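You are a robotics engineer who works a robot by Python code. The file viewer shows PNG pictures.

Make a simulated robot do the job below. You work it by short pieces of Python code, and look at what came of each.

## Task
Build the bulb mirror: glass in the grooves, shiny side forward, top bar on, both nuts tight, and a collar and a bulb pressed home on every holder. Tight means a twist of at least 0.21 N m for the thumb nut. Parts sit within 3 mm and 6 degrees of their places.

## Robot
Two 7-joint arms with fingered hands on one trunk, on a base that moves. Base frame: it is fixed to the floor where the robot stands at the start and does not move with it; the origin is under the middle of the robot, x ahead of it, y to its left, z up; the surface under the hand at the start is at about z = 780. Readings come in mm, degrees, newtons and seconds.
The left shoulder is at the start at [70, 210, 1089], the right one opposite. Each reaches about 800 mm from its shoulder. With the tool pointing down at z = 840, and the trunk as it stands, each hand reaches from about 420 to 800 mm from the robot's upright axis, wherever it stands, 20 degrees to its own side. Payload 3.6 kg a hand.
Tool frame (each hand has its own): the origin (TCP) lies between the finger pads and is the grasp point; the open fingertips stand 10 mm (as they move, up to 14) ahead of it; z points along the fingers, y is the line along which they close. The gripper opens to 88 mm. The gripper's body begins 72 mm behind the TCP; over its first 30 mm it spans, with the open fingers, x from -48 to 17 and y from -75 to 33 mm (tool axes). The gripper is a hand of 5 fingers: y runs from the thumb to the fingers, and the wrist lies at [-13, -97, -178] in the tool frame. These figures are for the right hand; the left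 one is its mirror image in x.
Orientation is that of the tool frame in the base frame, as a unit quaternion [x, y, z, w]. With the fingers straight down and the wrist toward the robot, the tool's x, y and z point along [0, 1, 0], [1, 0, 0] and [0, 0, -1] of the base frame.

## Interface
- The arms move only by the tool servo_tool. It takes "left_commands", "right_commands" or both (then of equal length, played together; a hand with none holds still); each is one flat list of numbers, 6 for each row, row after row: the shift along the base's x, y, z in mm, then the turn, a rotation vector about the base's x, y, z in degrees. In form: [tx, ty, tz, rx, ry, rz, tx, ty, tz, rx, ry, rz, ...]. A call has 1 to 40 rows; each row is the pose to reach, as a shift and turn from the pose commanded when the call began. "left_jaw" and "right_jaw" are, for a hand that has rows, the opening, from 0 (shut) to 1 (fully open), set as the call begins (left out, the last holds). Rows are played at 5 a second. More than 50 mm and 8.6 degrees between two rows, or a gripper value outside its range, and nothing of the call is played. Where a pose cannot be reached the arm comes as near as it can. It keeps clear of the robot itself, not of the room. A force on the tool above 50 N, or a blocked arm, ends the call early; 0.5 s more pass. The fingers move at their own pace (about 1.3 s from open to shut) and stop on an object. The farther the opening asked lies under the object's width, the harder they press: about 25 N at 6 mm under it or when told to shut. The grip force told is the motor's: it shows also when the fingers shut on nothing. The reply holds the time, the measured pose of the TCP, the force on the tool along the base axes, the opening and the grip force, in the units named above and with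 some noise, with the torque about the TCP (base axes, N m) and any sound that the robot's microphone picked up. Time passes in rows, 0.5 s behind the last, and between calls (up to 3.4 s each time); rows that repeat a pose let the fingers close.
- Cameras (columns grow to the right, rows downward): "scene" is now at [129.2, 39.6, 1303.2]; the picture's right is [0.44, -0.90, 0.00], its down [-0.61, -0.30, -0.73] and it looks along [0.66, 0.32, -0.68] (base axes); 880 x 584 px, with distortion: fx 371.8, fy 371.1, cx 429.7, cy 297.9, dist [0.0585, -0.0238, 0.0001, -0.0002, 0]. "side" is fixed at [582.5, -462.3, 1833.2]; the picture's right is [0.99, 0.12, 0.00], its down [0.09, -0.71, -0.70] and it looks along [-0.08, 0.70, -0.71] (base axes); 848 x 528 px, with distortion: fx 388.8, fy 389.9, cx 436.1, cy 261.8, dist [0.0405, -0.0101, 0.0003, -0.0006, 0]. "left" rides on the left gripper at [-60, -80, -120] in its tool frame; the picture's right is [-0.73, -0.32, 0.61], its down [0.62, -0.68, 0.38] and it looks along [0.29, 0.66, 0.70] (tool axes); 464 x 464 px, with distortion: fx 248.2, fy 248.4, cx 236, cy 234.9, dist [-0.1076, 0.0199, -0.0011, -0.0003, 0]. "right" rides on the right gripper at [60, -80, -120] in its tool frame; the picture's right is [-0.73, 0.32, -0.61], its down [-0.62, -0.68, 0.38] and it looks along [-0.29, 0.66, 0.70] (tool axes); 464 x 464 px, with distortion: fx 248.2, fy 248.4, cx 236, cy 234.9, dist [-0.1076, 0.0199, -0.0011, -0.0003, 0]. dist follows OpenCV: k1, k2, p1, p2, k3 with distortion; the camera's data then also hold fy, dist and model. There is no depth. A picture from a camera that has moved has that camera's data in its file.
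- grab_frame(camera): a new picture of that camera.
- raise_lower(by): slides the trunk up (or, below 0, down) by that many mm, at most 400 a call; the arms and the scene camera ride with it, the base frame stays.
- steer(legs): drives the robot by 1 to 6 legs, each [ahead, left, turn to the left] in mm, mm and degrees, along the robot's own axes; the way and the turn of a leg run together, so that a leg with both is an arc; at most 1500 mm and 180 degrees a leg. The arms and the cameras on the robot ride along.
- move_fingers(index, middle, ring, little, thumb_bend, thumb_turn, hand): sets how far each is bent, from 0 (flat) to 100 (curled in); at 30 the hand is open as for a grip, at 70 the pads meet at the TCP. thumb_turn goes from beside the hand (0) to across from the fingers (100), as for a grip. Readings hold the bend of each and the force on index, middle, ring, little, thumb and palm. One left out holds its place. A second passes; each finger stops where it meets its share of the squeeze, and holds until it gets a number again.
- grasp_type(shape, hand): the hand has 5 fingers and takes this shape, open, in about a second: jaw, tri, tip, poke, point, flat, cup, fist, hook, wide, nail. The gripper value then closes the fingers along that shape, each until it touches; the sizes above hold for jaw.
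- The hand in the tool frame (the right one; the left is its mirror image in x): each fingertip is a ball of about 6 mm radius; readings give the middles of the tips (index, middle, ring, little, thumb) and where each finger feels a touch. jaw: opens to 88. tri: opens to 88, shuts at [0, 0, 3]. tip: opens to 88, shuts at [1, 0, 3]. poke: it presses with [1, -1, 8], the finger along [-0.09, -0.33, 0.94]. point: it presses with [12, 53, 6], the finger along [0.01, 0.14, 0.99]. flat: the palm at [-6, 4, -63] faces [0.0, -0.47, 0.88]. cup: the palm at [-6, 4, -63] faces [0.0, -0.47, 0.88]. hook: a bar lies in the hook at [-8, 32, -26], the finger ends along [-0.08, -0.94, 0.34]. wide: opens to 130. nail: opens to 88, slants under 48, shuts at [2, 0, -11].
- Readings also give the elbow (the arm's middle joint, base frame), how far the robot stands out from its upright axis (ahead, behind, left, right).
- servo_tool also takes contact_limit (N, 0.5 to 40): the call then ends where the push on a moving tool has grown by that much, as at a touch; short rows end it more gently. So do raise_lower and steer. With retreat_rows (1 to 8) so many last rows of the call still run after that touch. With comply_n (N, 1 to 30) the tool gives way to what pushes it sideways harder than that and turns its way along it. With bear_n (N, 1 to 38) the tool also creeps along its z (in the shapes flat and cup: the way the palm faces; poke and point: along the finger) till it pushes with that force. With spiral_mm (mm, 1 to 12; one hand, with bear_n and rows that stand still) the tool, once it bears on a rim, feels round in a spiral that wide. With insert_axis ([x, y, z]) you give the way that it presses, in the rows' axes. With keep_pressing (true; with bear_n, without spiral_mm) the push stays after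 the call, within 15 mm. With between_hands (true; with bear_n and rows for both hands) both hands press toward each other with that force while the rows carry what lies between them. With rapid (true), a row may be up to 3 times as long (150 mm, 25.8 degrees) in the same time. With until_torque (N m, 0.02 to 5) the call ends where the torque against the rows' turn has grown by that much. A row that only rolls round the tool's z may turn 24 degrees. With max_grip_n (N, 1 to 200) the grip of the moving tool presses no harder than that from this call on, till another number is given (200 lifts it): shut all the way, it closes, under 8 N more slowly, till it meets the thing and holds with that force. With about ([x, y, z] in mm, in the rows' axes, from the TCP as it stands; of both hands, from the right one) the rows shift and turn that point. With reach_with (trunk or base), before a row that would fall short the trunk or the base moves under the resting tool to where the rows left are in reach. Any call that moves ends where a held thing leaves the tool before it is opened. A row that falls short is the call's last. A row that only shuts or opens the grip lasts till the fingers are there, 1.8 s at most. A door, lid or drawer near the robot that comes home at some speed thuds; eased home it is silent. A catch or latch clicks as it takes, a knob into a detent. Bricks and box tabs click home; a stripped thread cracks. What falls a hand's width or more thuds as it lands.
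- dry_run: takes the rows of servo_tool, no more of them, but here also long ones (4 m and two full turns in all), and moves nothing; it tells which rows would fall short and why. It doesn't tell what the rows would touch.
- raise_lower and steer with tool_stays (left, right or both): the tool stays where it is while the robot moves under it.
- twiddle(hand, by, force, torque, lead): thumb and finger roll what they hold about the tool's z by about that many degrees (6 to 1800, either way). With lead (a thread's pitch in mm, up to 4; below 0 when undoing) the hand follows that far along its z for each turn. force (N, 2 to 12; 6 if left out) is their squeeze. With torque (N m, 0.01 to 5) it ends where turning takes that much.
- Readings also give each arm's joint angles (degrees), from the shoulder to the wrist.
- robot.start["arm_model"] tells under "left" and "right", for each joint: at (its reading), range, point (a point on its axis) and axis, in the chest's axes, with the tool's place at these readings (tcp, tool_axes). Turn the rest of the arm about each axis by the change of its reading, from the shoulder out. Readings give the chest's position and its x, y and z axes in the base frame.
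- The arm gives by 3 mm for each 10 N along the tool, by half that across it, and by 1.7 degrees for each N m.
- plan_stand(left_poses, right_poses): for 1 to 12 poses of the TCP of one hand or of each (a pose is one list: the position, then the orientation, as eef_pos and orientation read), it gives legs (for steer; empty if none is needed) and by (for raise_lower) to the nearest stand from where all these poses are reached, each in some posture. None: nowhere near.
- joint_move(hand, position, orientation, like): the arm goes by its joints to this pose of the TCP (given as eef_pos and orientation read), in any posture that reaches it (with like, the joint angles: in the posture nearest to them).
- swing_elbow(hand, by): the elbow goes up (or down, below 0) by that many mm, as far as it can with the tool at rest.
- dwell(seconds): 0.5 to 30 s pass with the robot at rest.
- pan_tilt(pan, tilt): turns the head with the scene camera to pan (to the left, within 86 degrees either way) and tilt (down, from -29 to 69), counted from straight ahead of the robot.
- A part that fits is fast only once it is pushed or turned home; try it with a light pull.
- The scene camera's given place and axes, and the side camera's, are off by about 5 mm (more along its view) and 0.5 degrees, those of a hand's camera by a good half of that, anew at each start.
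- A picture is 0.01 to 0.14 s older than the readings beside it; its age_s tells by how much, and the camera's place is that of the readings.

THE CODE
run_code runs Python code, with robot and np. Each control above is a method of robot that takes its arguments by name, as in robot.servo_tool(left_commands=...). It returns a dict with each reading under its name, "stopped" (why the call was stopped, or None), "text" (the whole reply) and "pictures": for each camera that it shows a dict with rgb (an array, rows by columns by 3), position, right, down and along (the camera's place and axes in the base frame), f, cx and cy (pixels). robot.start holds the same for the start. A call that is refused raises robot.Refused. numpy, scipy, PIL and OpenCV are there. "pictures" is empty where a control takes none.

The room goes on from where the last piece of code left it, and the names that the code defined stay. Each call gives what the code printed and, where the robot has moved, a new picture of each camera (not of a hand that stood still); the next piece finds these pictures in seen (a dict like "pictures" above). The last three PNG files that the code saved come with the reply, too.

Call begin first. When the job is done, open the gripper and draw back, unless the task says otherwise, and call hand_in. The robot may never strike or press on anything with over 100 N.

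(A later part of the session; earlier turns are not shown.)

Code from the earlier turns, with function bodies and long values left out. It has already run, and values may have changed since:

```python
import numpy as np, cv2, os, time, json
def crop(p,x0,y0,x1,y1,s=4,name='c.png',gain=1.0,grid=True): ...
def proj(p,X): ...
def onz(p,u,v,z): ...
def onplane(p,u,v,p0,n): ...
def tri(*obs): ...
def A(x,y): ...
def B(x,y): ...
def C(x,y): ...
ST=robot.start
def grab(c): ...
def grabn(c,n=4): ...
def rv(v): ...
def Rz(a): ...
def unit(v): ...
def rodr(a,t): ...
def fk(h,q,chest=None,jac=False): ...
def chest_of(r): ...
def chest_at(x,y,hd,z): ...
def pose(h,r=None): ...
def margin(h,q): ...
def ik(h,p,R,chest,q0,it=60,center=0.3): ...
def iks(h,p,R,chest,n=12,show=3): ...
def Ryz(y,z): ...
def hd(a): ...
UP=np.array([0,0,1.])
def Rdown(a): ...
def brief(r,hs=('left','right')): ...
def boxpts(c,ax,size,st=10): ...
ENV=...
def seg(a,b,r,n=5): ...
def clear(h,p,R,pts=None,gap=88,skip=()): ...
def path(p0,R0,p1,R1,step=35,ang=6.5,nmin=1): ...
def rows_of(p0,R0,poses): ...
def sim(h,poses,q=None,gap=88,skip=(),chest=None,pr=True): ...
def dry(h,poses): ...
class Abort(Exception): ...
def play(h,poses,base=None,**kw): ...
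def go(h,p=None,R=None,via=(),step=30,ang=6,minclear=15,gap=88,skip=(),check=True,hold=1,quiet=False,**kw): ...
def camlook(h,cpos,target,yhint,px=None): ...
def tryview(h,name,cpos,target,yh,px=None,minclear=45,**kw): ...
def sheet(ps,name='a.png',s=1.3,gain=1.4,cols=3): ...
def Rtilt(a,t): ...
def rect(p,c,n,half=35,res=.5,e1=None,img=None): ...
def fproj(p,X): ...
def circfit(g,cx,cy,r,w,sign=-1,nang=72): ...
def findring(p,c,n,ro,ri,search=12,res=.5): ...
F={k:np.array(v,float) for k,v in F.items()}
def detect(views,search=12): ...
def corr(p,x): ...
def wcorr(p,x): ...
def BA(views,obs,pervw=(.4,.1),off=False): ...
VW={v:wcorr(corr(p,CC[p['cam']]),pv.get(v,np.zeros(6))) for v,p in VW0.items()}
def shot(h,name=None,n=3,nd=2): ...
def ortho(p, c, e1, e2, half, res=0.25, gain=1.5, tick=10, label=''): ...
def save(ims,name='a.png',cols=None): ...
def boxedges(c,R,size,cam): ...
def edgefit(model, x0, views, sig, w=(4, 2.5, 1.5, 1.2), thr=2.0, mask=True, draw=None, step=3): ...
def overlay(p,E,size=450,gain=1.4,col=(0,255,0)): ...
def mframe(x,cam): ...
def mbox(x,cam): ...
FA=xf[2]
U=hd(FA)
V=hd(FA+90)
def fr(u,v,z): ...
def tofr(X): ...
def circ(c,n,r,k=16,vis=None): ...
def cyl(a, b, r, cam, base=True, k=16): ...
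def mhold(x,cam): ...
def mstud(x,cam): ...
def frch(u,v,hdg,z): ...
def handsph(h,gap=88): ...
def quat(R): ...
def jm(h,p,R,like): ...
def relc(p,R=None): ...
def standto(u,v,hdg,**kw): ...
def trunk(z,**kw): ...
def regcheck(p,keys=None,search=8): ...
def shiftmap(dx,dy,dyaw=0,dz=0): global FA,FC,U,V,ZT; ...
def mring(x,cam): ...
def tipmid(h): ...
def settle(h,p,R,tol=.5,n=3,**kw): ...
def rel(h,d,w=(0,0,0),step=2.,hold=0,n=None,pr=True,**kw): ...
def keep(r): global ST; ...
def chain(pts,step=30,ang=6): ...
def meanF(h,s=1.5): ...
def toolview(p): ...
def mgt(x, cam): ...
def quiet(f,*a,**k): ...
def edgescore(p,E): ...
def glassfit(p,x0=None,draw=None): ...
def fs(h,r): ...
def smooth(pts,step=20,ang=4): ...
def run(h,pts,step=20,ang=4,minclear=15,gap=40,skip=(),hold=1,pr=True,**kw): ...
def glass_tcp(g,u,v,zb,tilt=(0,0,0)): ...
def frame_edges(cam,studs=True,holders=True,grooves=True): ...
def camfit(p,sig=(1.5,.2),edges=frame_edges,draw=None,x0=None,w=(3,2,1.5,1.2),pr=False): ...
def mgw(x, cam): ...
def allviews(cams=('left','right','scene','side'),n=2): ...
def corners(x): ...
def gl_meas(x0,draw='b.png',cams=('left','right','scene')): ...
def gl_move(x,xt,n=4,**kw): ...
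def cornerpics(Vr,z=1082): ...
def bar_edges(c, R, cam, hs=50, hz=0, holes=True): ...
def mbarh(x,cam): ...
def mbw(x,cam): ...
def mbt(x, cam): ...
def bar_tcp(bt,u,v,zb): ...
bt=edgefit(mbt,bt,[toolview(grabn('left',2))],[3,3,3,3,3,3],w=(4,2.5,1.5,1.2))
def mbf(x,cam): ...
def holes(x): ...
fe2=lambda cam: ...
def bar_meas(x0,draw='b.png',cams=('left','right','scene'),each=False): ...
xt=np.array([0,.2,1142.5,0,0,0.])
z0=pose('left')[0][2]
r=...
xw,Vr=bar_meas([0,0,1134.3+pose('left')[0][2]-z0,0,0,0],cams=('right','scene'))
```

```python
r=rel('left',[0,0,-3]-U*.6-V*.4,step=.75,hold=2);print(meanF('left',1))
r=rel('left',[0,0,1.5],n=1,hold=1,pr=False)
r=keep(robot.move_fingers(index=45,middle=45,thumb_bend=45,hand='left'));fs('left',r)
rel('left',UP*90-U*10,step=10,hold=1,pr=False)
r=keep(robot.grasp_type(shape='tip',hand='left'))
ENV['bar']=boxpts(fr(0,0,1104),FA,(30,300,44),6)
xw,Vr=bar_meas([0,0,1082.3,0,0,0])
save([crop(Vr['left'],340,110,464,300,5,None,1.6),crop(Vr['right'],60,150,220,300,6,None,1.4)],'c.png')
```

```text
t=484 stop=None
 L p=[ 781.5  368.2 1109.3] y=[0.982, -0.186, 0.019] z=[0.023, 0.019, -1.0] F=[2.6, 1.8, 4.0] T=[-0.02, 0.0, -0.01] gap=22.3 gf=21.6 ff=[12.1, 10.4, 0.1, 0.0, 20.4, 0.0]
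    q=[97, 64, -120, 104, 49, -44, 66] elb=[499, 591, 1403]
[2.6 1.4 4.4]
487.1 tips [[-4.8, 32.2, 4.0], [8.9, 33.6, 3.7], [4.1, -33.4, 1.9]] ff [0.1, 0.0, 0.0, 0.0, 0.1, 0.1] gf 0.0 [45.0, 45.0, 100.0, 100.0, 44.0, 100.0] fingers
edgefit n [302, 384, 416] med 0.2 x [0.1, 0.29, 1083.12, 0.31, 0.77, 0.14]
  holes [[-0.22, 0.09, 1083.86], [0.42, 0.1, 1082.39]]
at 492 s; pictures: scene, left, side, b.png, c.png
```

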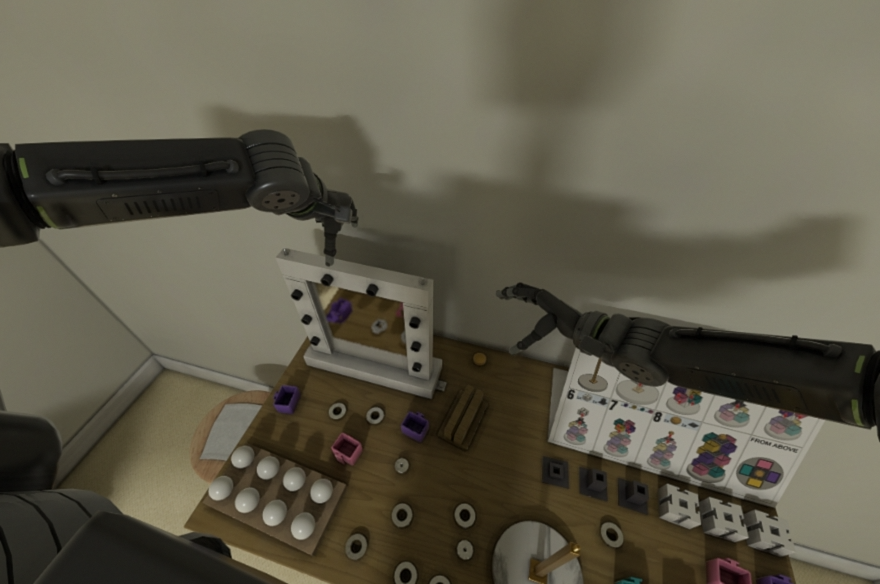

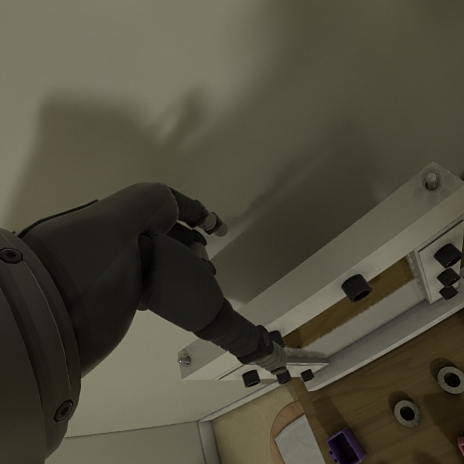

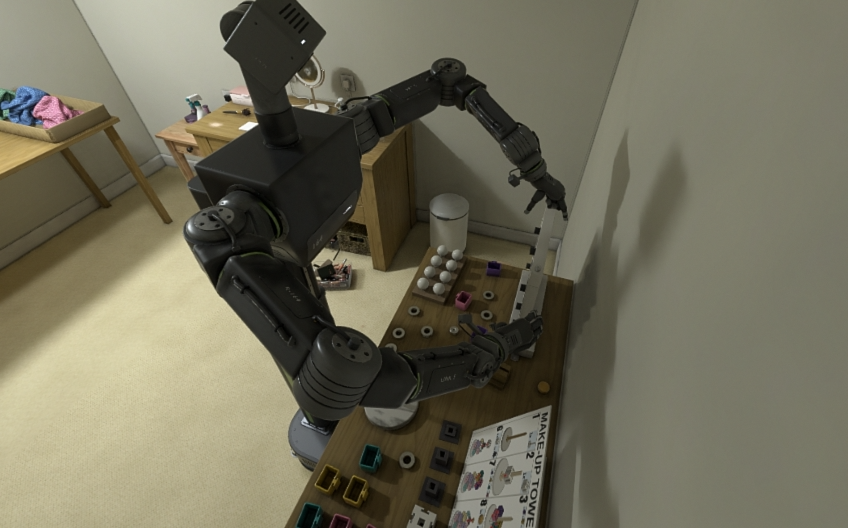

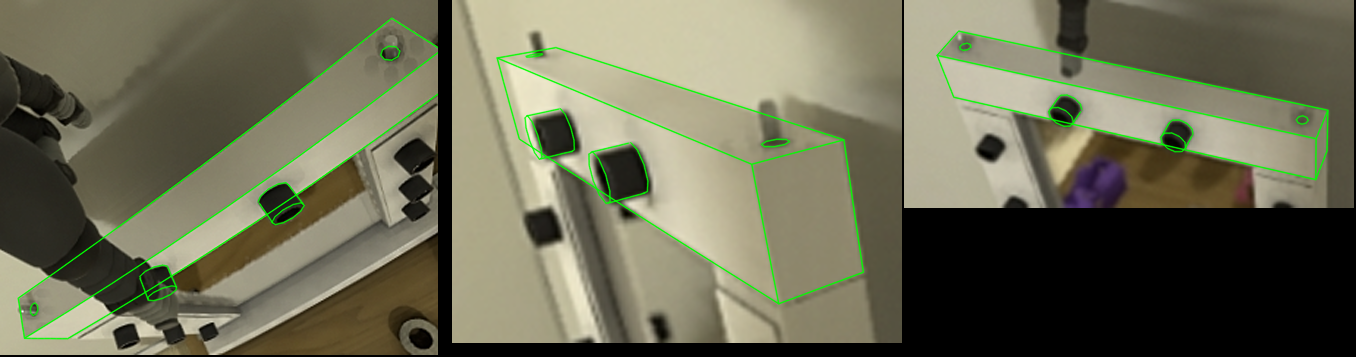

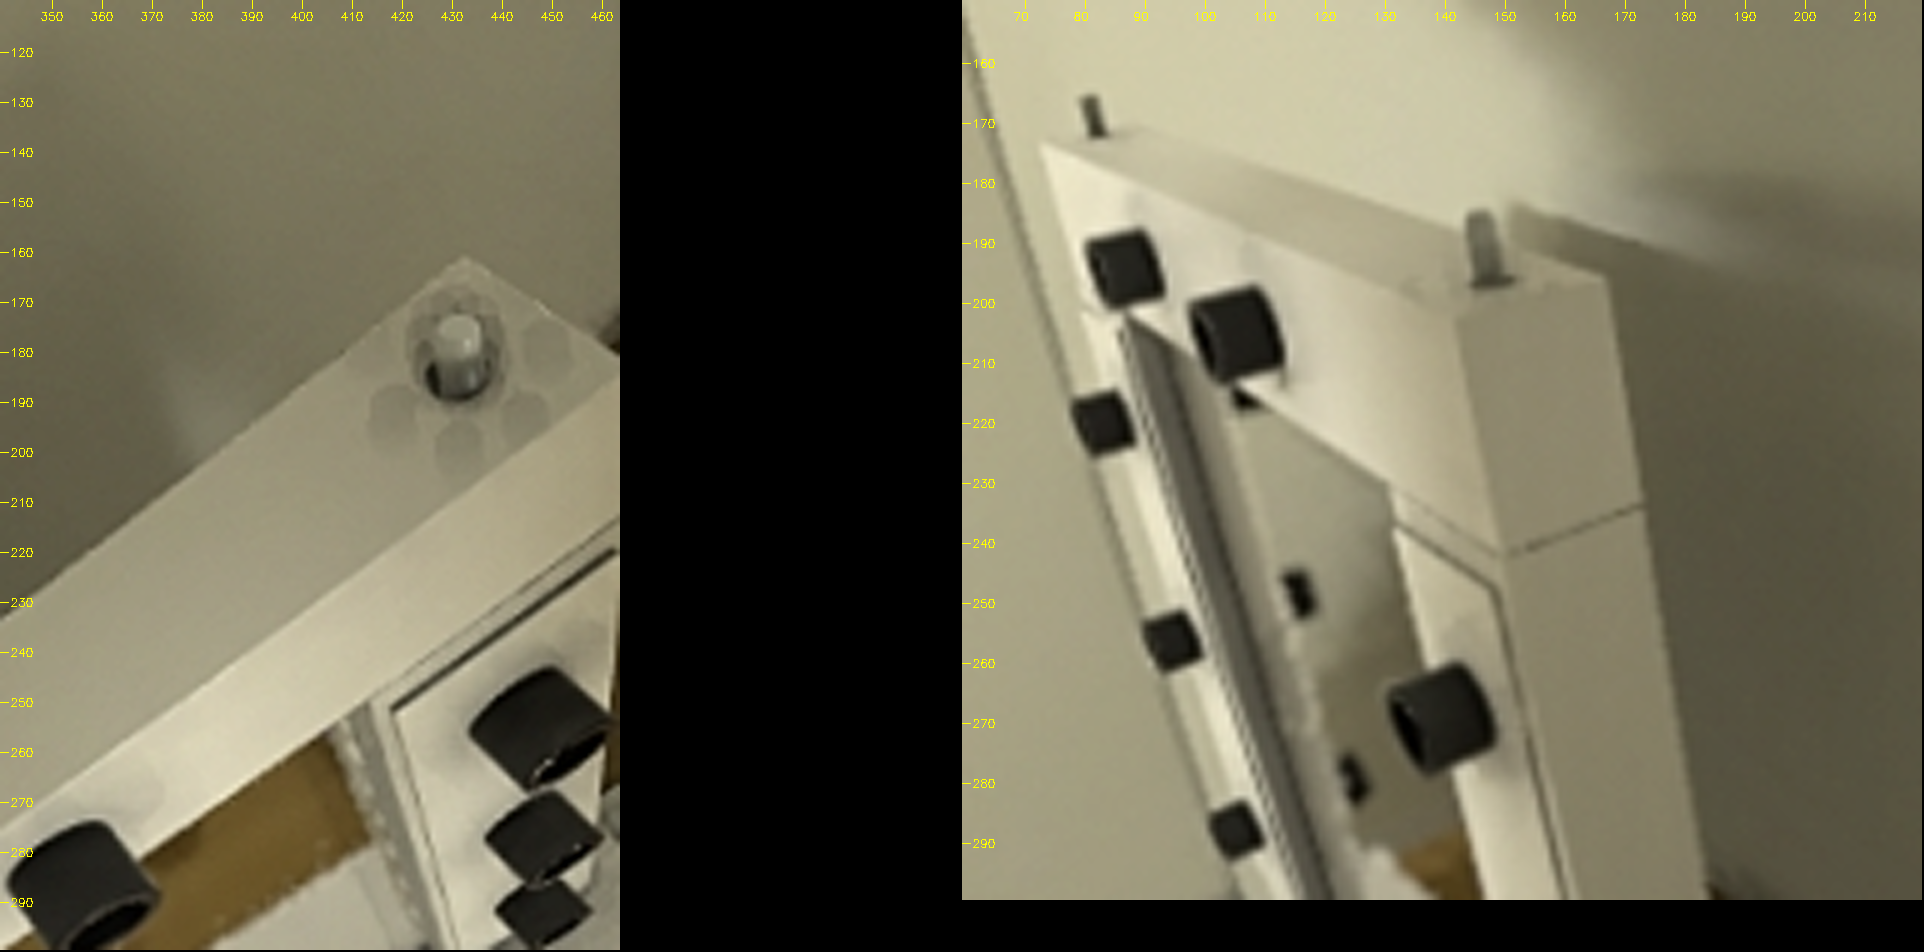

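```python
run('right',[(fr(-60,-650,1270),Rtilt(FA+10,15)),(fr(-170,-820,1350),Rtilt(FA-10,15))],step=30,ang=6,gap=88,minclear=45,pr=False)
ZT=781.5
Rn=Rdown(FA-45)
ch=chest_of(ST)
for k in ('n1','n2'):
    for z in (1200,1300):
        for a in (-20,-50,-80):
            q,e,pts=ik('left',F[k],Rdown(FA+a),(np.r_[ch[0][:2],z],ch[1]),[60,50,-80,100,50,-40,10]);print(k,z,a,e.round(),margin('left',q).min().round(),q.round(0),sorted(clear('left',F[k],Rdown(FA+a),pts,40,('table',)).items(),key=lambda kv:kv[1])[0])
```

```text
n1 1200 -20 0.0 14.0 [ 26.  62. -72. 130.   8. -58.  65.] ('boxes', np.float64(17.579431561988827))
n1 1200 -50 0.0 19.0 [ 31.  66. -74. 125.  35. -37.  23.] ('boxes', np.float64(14.657394731640501))
n1 1200 -80 0.0 28.0 [ 41.  65. -78. 116.  78. -37. -36.] ('boxes', np.float64(14.120157516231885))
n1 1300 -20 0.0 32.0 [ 13.  52. -66. 112.  -2. -46.  63.] ('boxes', np.float64(17.579431561988827))
n1 1300 -50 0.0 38.0 [ 24.  57. -75. 106.  27. -26.  21.] ('boxes', np.float64(14.657394731640501))
n1 1300 -80 0.0 46.0 [ 31.  55. -78.  98.  81. -30. -50.] ('boxes', np.float64(14.120157516231885))
n2 1200 -20 0.0 12.0 [-30.   2. -38. 132. -26. -69.  14.] ('disc', np.float64(21.486114969141216))
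n2 1200 -50 0.0 11.0 [ 26.  39. -84. 133.   5. -67.  44.] ('disc', np.float64(13.034392066989824))
n2 1200 -80 0.0 15.0 [ 38.  43. -88. 129.  32. -51.  12.] ('disc', np.float64(12.061777368650198))
n2 1300 -20 0.0 22.0 [-17.  18. -50. 113. -26. -59.  42.] ('disc', np.float64(21.486114969141216))
n2 1300 -50 0.0 30.0 [ 11.  35. -76. 114.  -2. -51.  37.] ('disc', np.float64(13.034392066989824))
n2 1300 -80 0.0 34.0 [ 24.  38. -83. 110.  30. -40.  -1.] ('disc', np.float64(12.061777368650198))
at 500 s; pictures: scene, right, side
```

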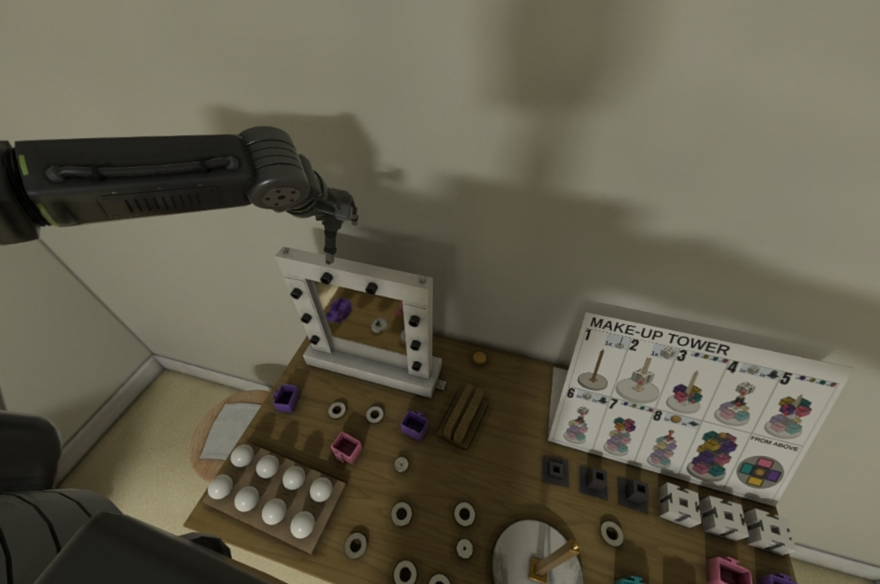

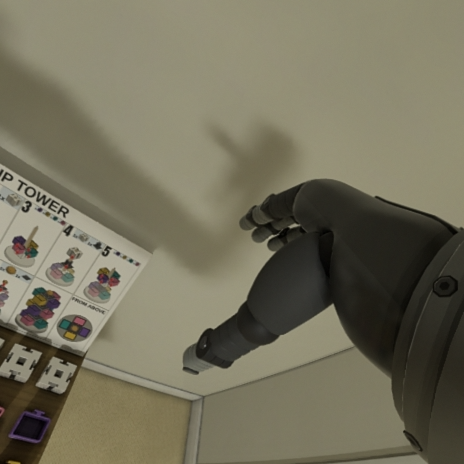

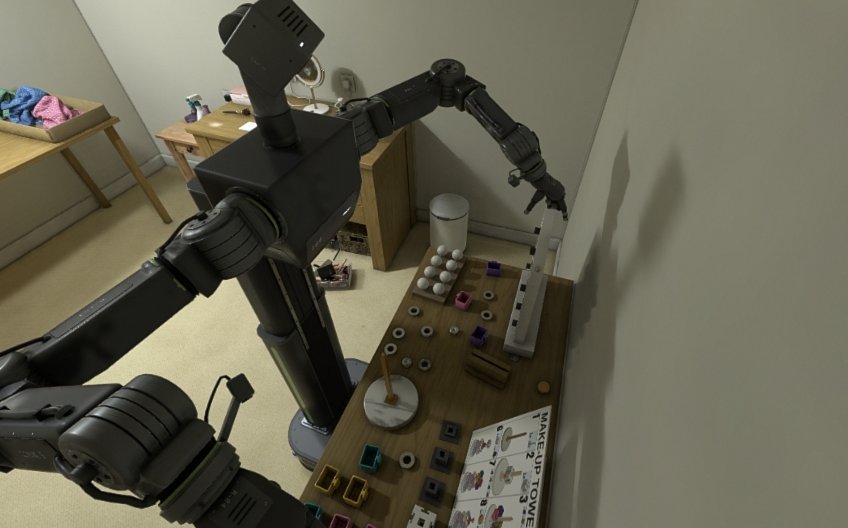

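```python
Rn=Rdown(FA-50);n1=F['n1'].copy()
run('left',[(fr(-110,-80,1190),Rdown(FA-30)),(fr(-190,-140,1000),Rn),(n1+UP*45,Rn)],step=25,gap=44,left_jaw=.5,max_grip_n=10)
p=shot('left')
def mnut(x,cam):
    c=np.array(x[:3]);return cyl(c-UP*x[3],c,x[4],cam)+circ(c,UP,x[5],8)
d=findring(p,n1,UP,13.9,2.5,search=6);print(d)
xn=edgefit(mnut,[*d['X'],14,13.9,3.2],[p],[2,2,.5,2,.5,.5],w=(2,1.5,1.2),draw='a.png',step=2,thr=1)
u,v=proj(p,n1);crop(p,u-35,v-35,u+35,v+35,10,'b.png',1.8)
```

```text
sim err 0 margin 14 [('boxes', 41), ('table', 51), ('bar', 61)] q [ 30.  51. -88.  95.  15. -18.  36.] elb [ 441.  560. 1212.]
  err 1.1
t=508 stop=None
 L p=[550.  263.9 839.6] y=[0.471, -0.882, -0.001] z=[-0.004, -0.001, -1.0] F=[-0.1, -0.3, -0.1] T=[-0.05, -0.02, 0.02] gap=43.7 gf=0.1 ff=[0.0, 0.0, 0.0, 0.0, 0.0, 0.0]
    q=[42, 51, -105, 96, -3, -17, 62] elb=[474, 553, 1231]
{'X': array([550.1, 264.9, 795.1]), 'px': array([276.8, 294.5]), 'r': np.float64(13.863270512511834), 'rin': 0, 'q': np.float64(1.0), 'm': np.float32(0.8026744), 'ok': np.True_}
edgefit n [62] med 0.17 x [550.19, 264.93, 795.08, 15.42, 13.85, 3.39]
at 510 s; pictures: scene, left, side, a.png, b.png
```

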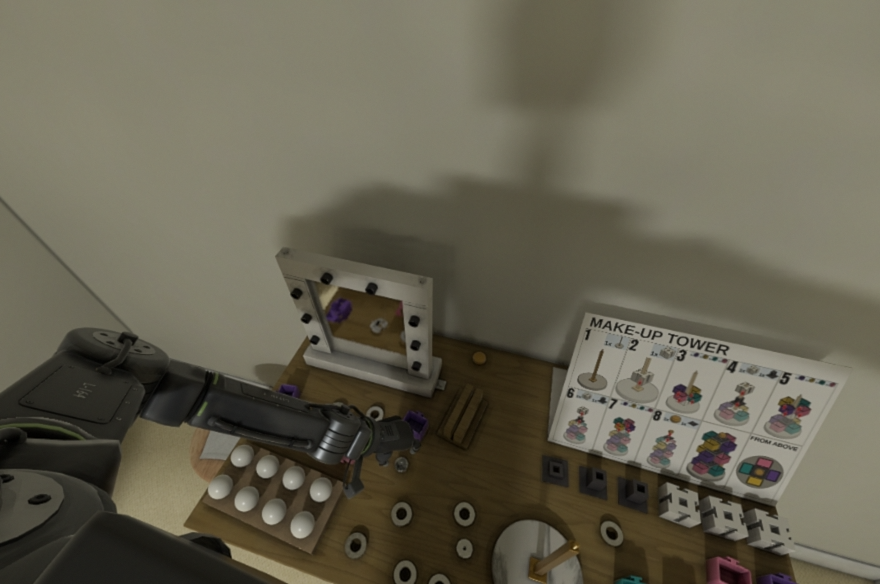

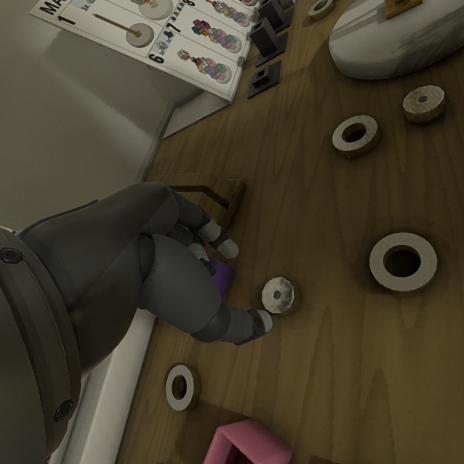

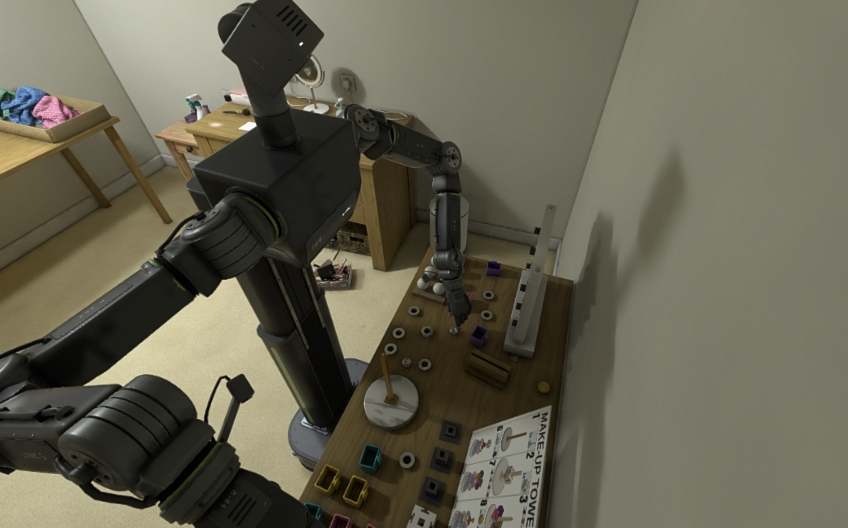

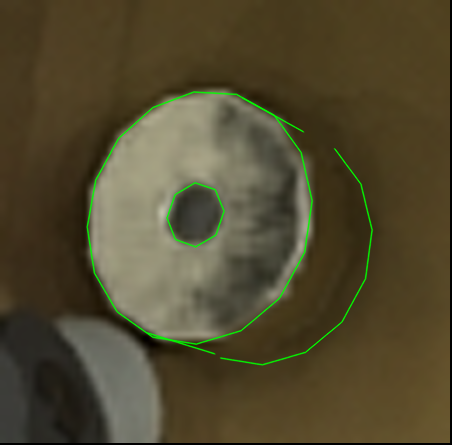

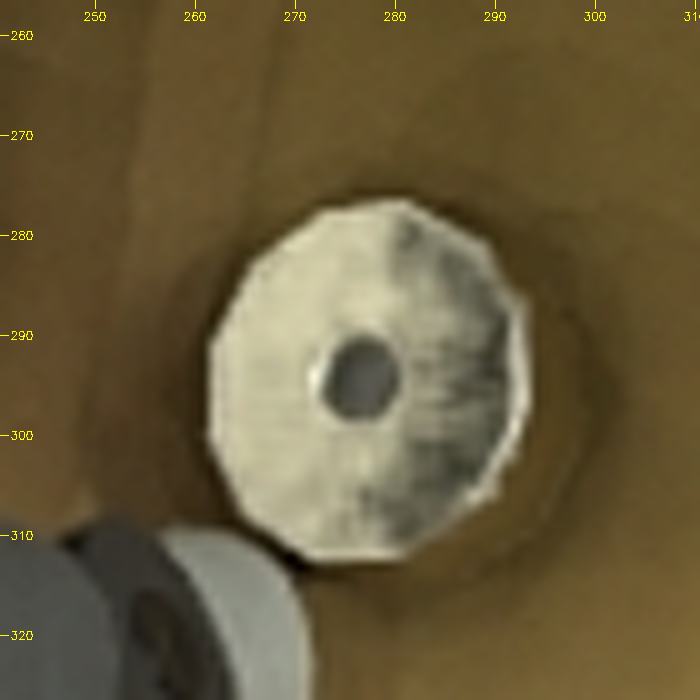

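```python
def ring_edges(c,n,cam,ro,ri,th):
    # c: middle of the face toward the hand; n: normal of that face
    return cyl(c-n*th,c,ro,cam)+circ(c,n,ri,16 if ri>5 else 8)
def inhand(h,x0,kind,sig=(2,2,2,.01,.01),draw='a.png',p=None,w=(3,2,1.5,1.2)):
    ro,ri,th={'n':(13.85,3.4,14),'c':(19.15,10.55,10)}[kind]
    q=toolview(p or grabn(h,2));q['mask']=np.zeros((464,464),np.uint8)
    m=lambda x,cam: ring_edges(np.array(x[:3]),rv([x[3],x[4],0])@[0,0,-1.],cam,ro,ri,th)
    return edgefit(m,x0,[q],sig,w=w,draw=draw,step=2,thr=1)
F['n1'][:2]=xn[:2]
tg=np.array([xn[0],xn[1],792.]);go('left',tg+UP*1,Rn,step=8,check=False,contact_limit=2.5,hold=2,quiet=True)
keep(robot.dwell(seconds=.6));p0,R0=pose('left');print(p0)
x=inhand('left',[0,0,p0[2]-795.2,0,0],'n',sig=(3,3,.3,.01,.01))
e=R0@np.array([x[0]+.2,x[1],0]);e[2]=792-p0[2];print(e)
rel('left',e,n=2,hold=1,pr=False)
r=rel('left',[0,0,0],n=1,hold=5,left_jaw=0,max_grip_n=10,pr=False);fs('left',r);print(r.get('left_touch'))
r=rel('left',[0,0,30],step=4,hold=1,pr=False);fs('left',r);print(r.get('left_touch'))
xt_=inhand('left',[0,0,-3,0,0],'n',sig=(2,2,2,5,5),draw='b.png')
```

```text
[550.2 265.4 792.9]
edgefit n [59] med 0.22 x [-1.49, 1.44, -2.17, -0.0, 0.0]
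[-0.5 -1.9 -0.9]
519.4 tips [[0.1, 17.4, 3.0], [6.8, -2.5, -48.6], [0.1, -16.8, 2.5]] ff [8.8, 0.0, 0.0, 0.0, 8.8, 0.0] gf 9.7 [59.0, 100.0, 100.0, 100.0, 59.0, 100.0] tip
[[0.3, 13.8, 2.8], None, None, None, [-0.1, -13.5, 1.7]]
521.7 tips [[0.1, 17.4, 3.0], [7.2, -2.6, -49.6], [0.1, -16.8, 2.5]] ff [8.8, 0.0, 0.0, 0.0, 8.8, 0.1] gf 9.4 [59.0, 100.0, 100.0, 100.0, 59.0, 100.0] tip
[[0.0, 13.8, 3.5], None, None, None, [0.3, -12.9, 1.7]]
edgefit n [48] med 0.33 x [1.91, 4.69, 2.32, 6.81, 7.52]
at 522 s; pictures: scene, left, side, a.png, b.png
```

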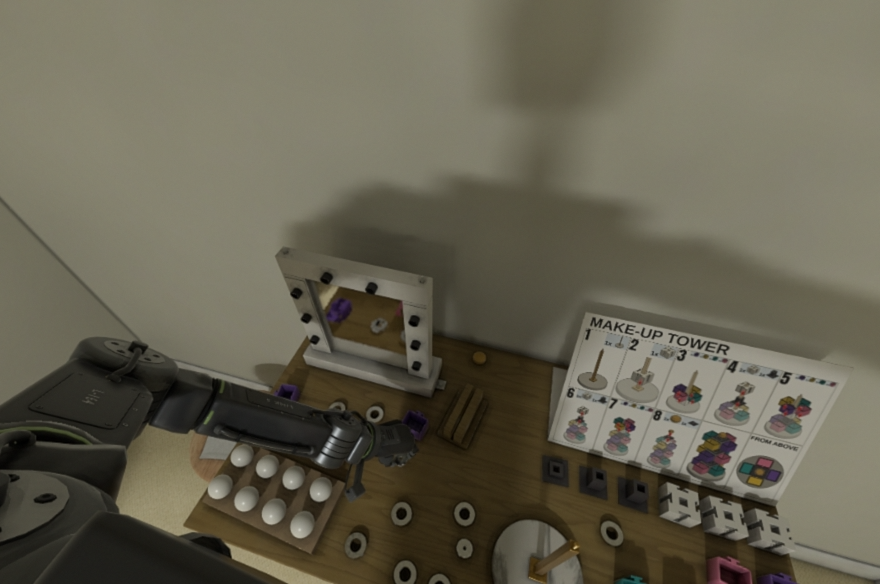

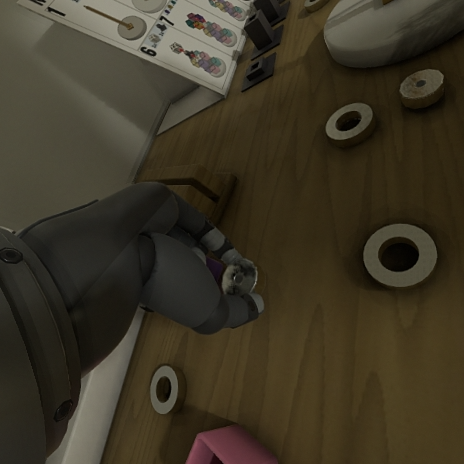

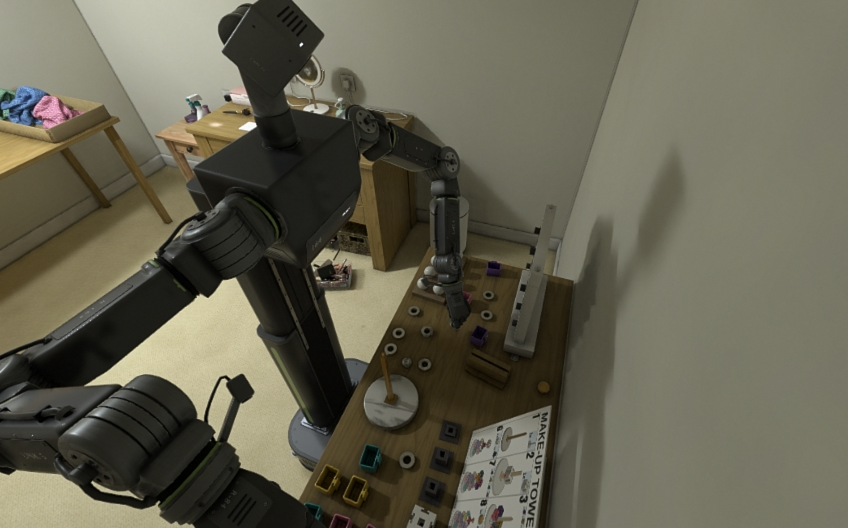

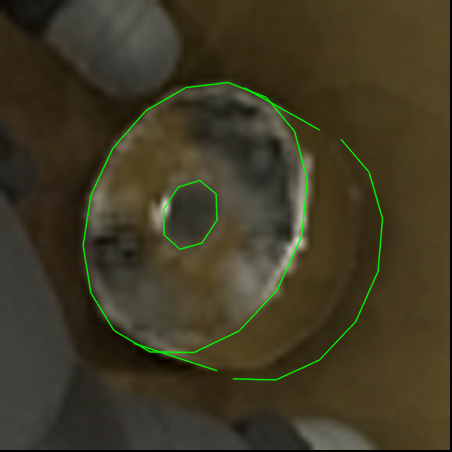

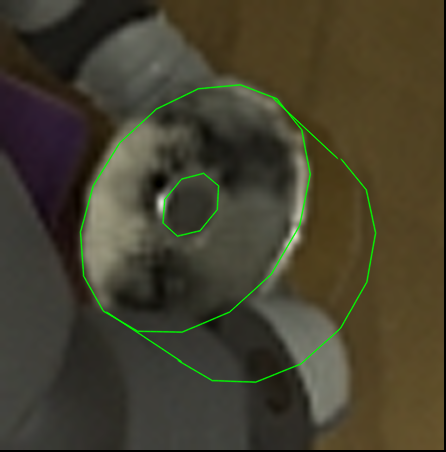

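```python
Rs=Rdown(FA-30)
studR=fr(0,-134.9,1139.3);studL=fr(0,135.3,1139.3)
run('left',[(pose('left')[0]+UP*150,Rn),(fr(-120,-135,1200),Rs),(studR+UP*50,Rs)],step=20,gap=28,pr=False)
keep(robot.grasp_type(shape='fist',hand='right'))
pv_,Rv_=camlook('right',fr(-110,-345,1140),studR+UP*5,hd(FA+20)+UP*.1,px=(150,215));print(tofr(pv_),Rv_.round(2).tolist())
run('right',[(fr(-60,-650,1250),Rtilt(FA+10,15)),(pv_,Rv_)],step=30,ang=6,gap=20,minclear=35)
pR=shot('right');u,v=proj(pR,studR+UP*25);crop(pR,u-50,v-60,u+50,v+50,8,'a.png',1.4)
```

```text
[ -38.8 -218.9 1080.9] [[-0.11, 0.99, 0.1], [0.08, -0.09, 0.99], [0.99, 0.12, -0.07]]
  sim err 0 margin 18 [('postR', 58), ('bar', 58), ('studR', 72)] q [ 55.  18. -99.  67.  56.  31.  89.] elb [ 390. -162. 1224.]
  err 1.2
t=539 stop=None
 R p=[ 697.5  159.3 1081.8] y=[0.99, -0.093, 0.11] z=[0.101, 0.992, -0.072] F=[0.0, -0.2, 0.0] T=[-0.01, 0.01, 0.02] gap=0.0 gf=0.1 ff=[0.0, 0.1, 0.1, 0.1, 0.0, 0.0]
    q=[50, 20, -90, 69, 45, 26, 94] elb=[374, -161, 1210]
at 540 s; pictures: scene, right, left, side, a.png
```

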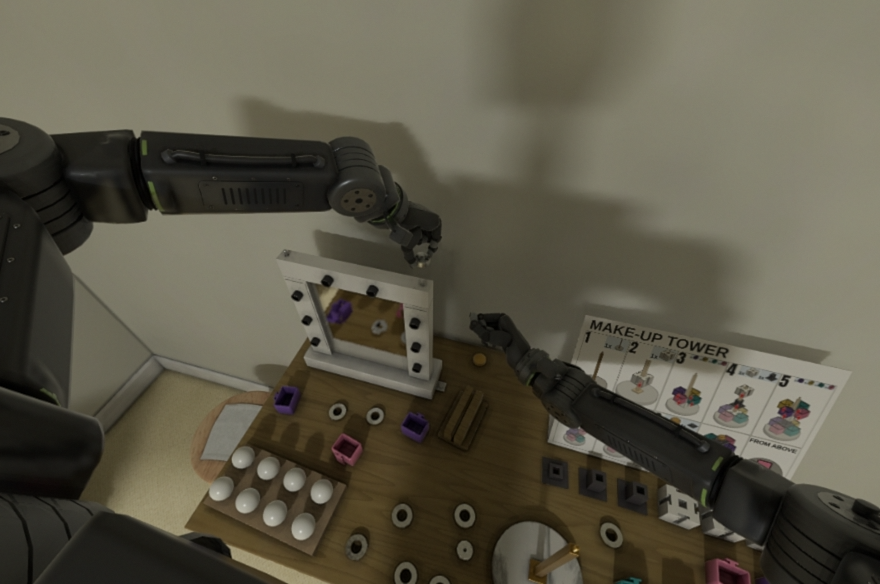

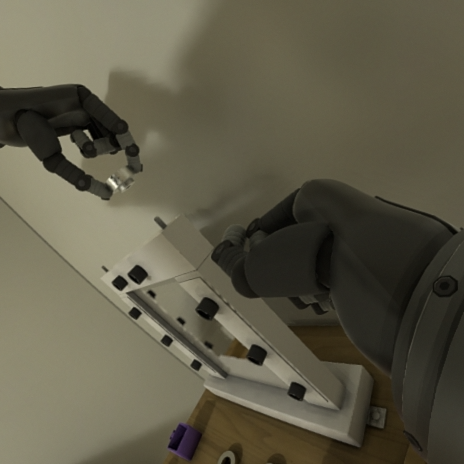

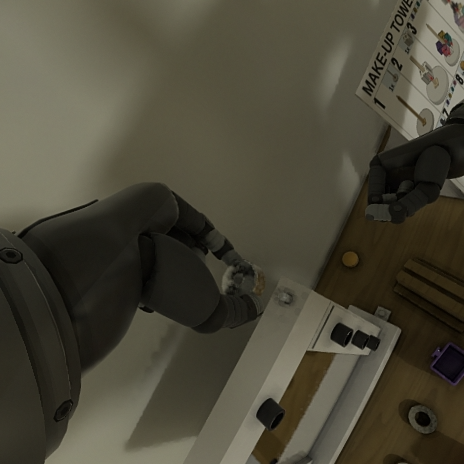

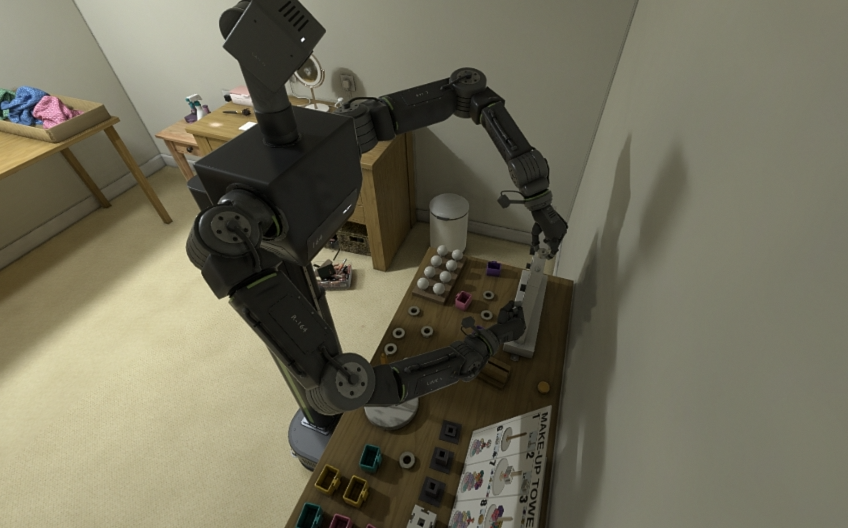

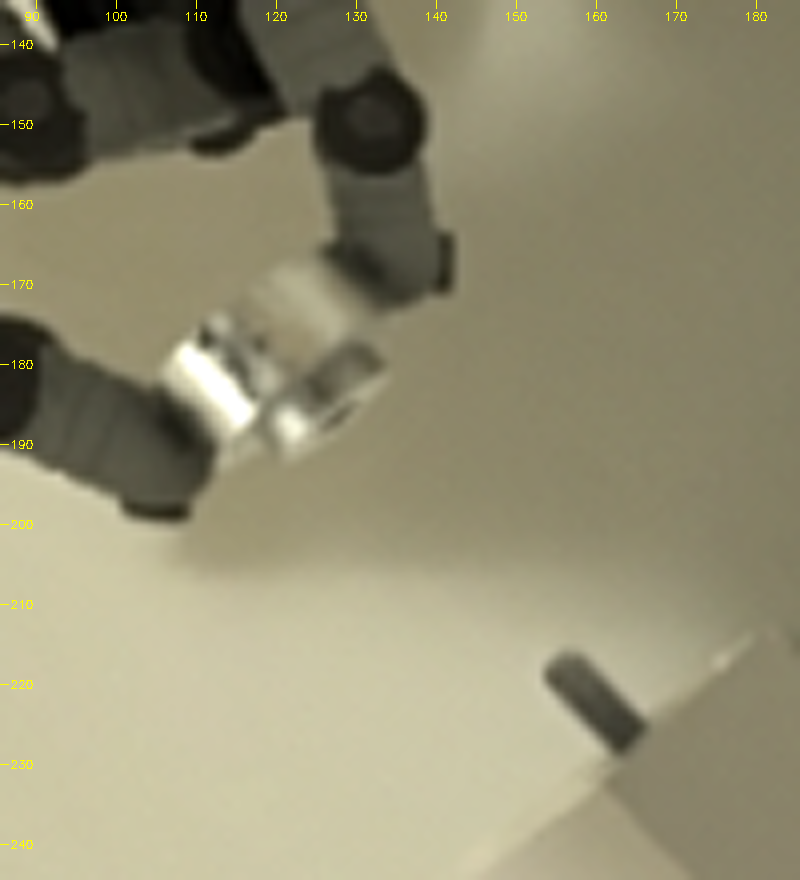

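```python
run('left',[(studR+UP*18,Rs)],step=8,gap=28,minclear=0,pr=False);keep(robot.dwell(seconds=.7))
BAR=np.array([0,.2,1082.5,0,0,0.])
def top_edges(cam):
    E=mbf(BAR,cam)[:]
    E=[e for e in E if np.linalg.norm(e[0]-e[1])>3.3]
    for sg in (1,-1):
        E+=cyl(fr(0,sg*135.1+.2,1126.5),fr(0,sg*135.1+.2,1139.3),2.95,cam,False,6)
        E+=boxedges(fr(0,sg*125.1,951.5),Rz(FA),(29.5,49.6,261),cam)[8:]
        for z in (881.4,961.3,1041.2): E+=cyl(fr(-16.9,sg*125.1+.2,z),fr(-30.6,sg*125.1+.2,z),9.6,cam,k=10)
    return E
def nut_edges(x,cam):   # x[:3]: bottom middle of the boss (frame coords), x[3:5]: tilt
    n=Rz(FA)@rv([x[3],x[4],0])@UP;b=fr(*x[:3]);up=(cam-b)@n>14
    if up: return cyl(b+n*4,b+n*14,13.8,cam)+circ(b+n*14,n,3.4,8)
    return cyl(b+n*14,b+n*4,13.8,cam)+cyl(b+n*4,b,8,cam,False)
def sideview(p,c,half=(28,28),res=.08,label=''):
    d=unit((c-p['position'])*[1,1,0]);return ortho(p,c,np.cross(d,UP),-UP,half,res,0,5,label)
def nut_meas(x0,stud,cams=('left','right')):
    Vs=allviews(cams,3);Vr={}
    for c,p in Vs.items():
        Vr[c],_=camfit(p,(1.5,.2),edges=top_edges,w=(3,2,1.5,1.2),pr=True);Vr[c]['mask']=np.zeros((464,464),np.uint8)
    x=edgefit(nut_edges,x0,list(Vr.values()),[3,3,3,3,3],w=(2.5,1.5,1.2),thr=1.2,step=1.5)
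    s=tofr(stud);print('  off',(x[:3]-s).round(2).tolist())
    ims=[overlay(p,nut_edges(x,p['position'])+cyl(stud-UP*13,stud,2.95,p['position'],False,6),600) for p in Vr.values()]
    if 'right' in Vr: ims.append(sideview(Vr['right'],stud+UP*5))
    save(ims,'a.png');return x,Vr
xn,Vr=nut_meas([0,-134.9,pose('left')[0][2]-11,0,0],studR)
```

```text
cam left edgefit n [307] med 0.17 x [-2.07, -1.07, -0.95, 0.04, -0.27, -0.07]
  cam right edgefit n [547] med 0.34 x [1.11, 1.86, 0.18, -0.07, -0.12, -0.25]
Traceback (most recent call last):
  File "code65", line 27, in <module>
    xn,Vr=nut_meas([0,-134.9,pose('left')[0][2]-11,0,0],studR)
          ~~~~~~~~^^^^^^^^^^^^^^^^^^^^^^^^^^^^^^^^^^^^^^^^^^^^
  File "code65", line 22, in nut_meas
    x=edgefit(nut_edges,x0,list(Vr.values()),[3,3,3,3,3],w=(2.5,1.5,1.2),thr=1.2,step=1.5)
  File "code16", line 44, in edgefit
    s=least_squares(res,x,loss='cauchy',f_scale=.35,x_scale=np.array(sig,float));x=s.x
  File "code16", line 41, in res
    E=model(x,p['position']);A_=np.array([e[0] for e in E])[idx];B_=np.array([e[1] for e in E])[idx]
                                ~~~~~~~~~~~~~~~~~~~~~~~~~~~^^^^^
IndexError: index 42 is out of bounds for axis 0 with size 42
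at 543 s; pictures: scene, left, side
```

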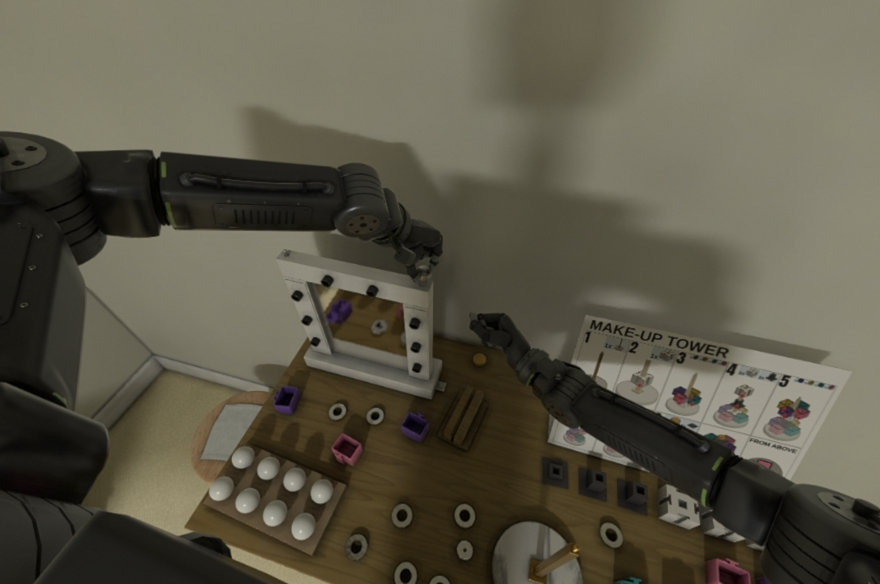

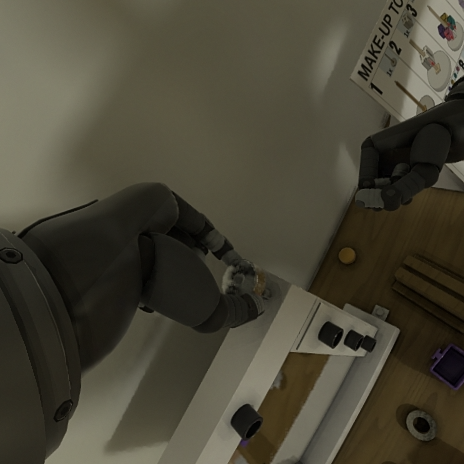

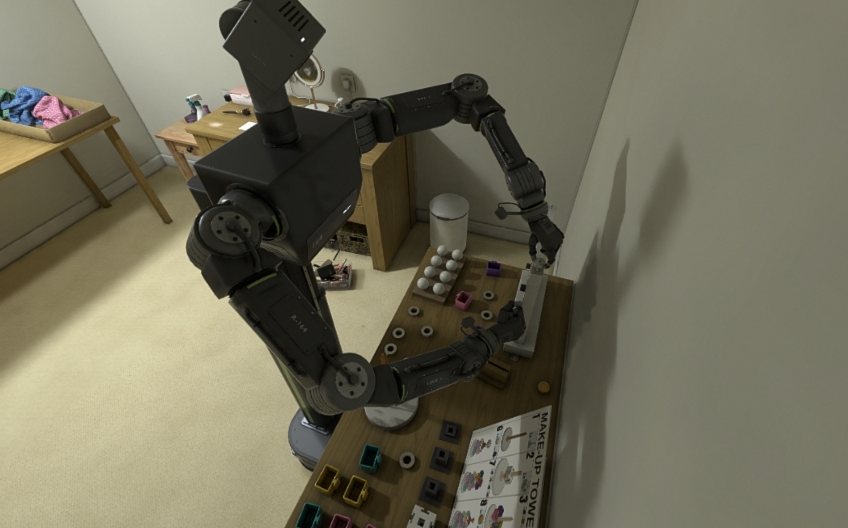

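```python
def nut_edges(x,cam):
    n=Rz(FA)@rv([x[3],x[4],0])@UP;b=fr(*x[:3])
    if cam[2]>1215: return cyl(b+n*4,b+n*14,13.8,cam)+circ(b+n*14,n,3.4,8)
    return cyl(b+n*14,b+n*4,13.8,cam)+cyl(b+n*4,b,8,cam,False)
xn,Vr=nut_meas([0,-134.9,pose('left')[0][2]-11,0,0],studR)
```

```text
cam left edgefit n [308] med 0.18 x [-2.06, -1.12, -0.92, 0.04, -0.27, -0.06]
  cam right edgefit n [541] med 0.33 x [1.08, 1.9, 0.19, -0.07, -0.12, -0.26]
edgefit n [59, 94] med 0.26 x [-0.19, -134.13, 1146.03, 1.77, -1.53]
  off [-0.19, 0.77, 6.73]
at 543 s; pictures: none, as the robot has not moved
```

View /workdir/runs/start0/a.png

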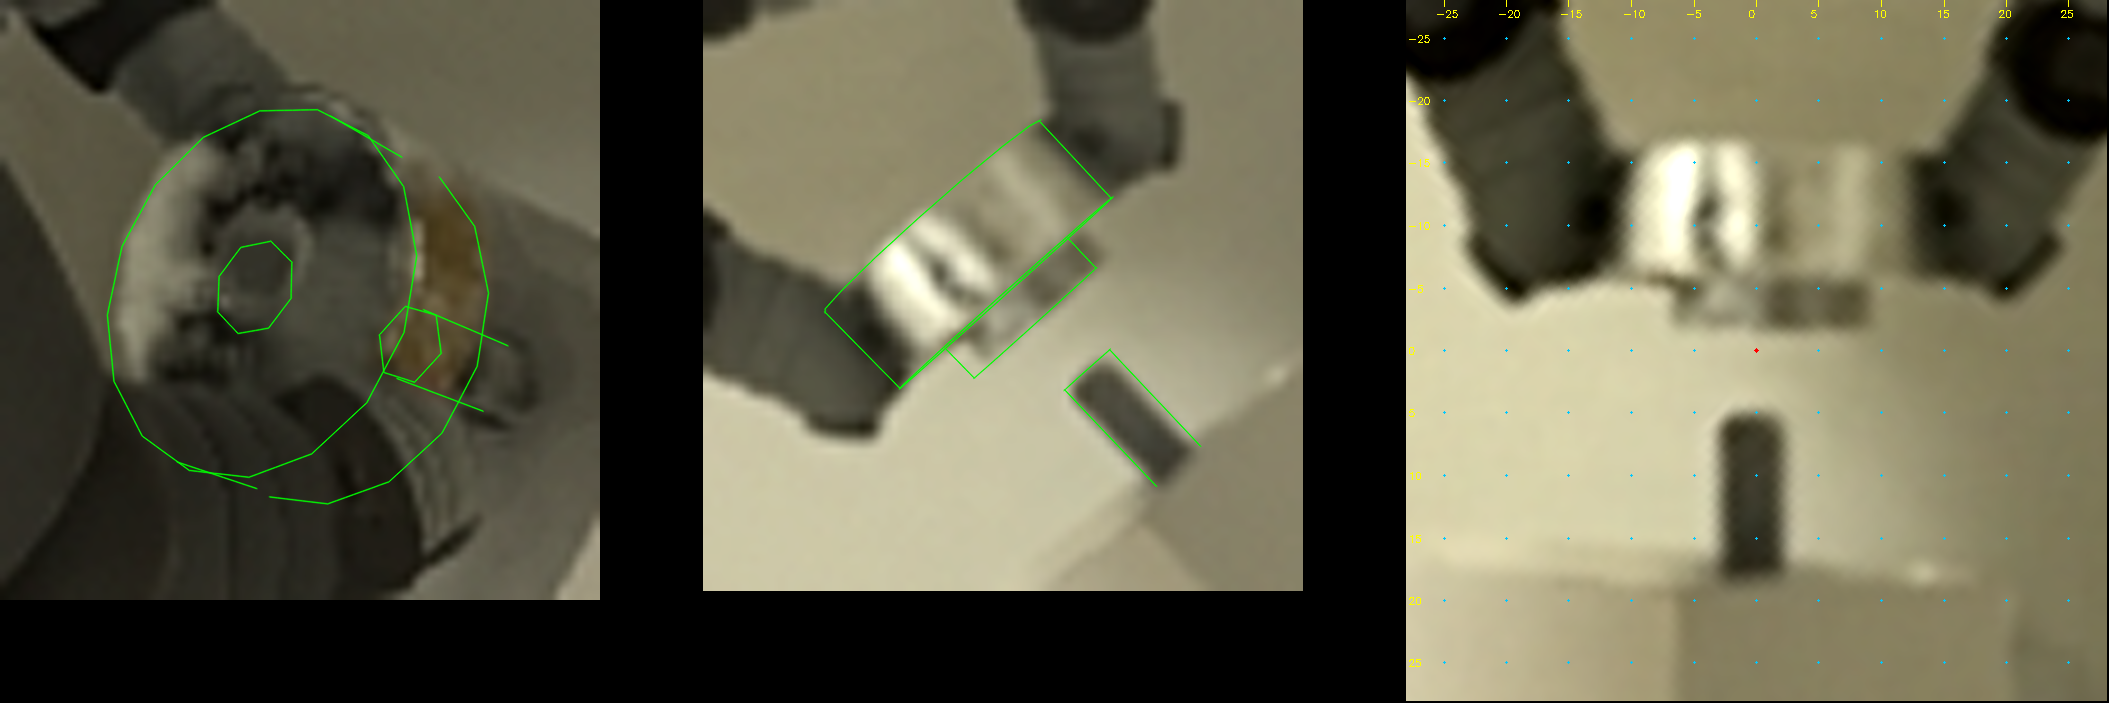

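```python
def topview(p,c,half=20,res=.06,label=''):
    return ortho(p,c,-V,-U,half,res,0,5,label)
pL=Vr['left'];mk=proj(toolview(pL),[1.91,4.69,2.32]);X=onz(pL,*mk,1160.3);print(mk,tofr(X)-tofr(studR))
d=unit((studR-Vr['right']['position'])*[1,1,0]);e1=np.cross(d,UP);print('side',(X-studR)@e1, e1@U,e1@V)
save([topview(pL,studR+UP*21),topview(VW['A1'] if 0 else pL,studR-UP*12.8),sideview(grabn('scene',3) if 0 else Vr['right'],studR+UP*5,(20,20),.06)],'d.png')
```

```text
[238.6 277.8] [ 0.3 -2.5 21. ]
side 1.4506722023184921 0.8777760051748105 -0.4790712731309934
at 543 s; pictures: none, as the robot has not moved
```

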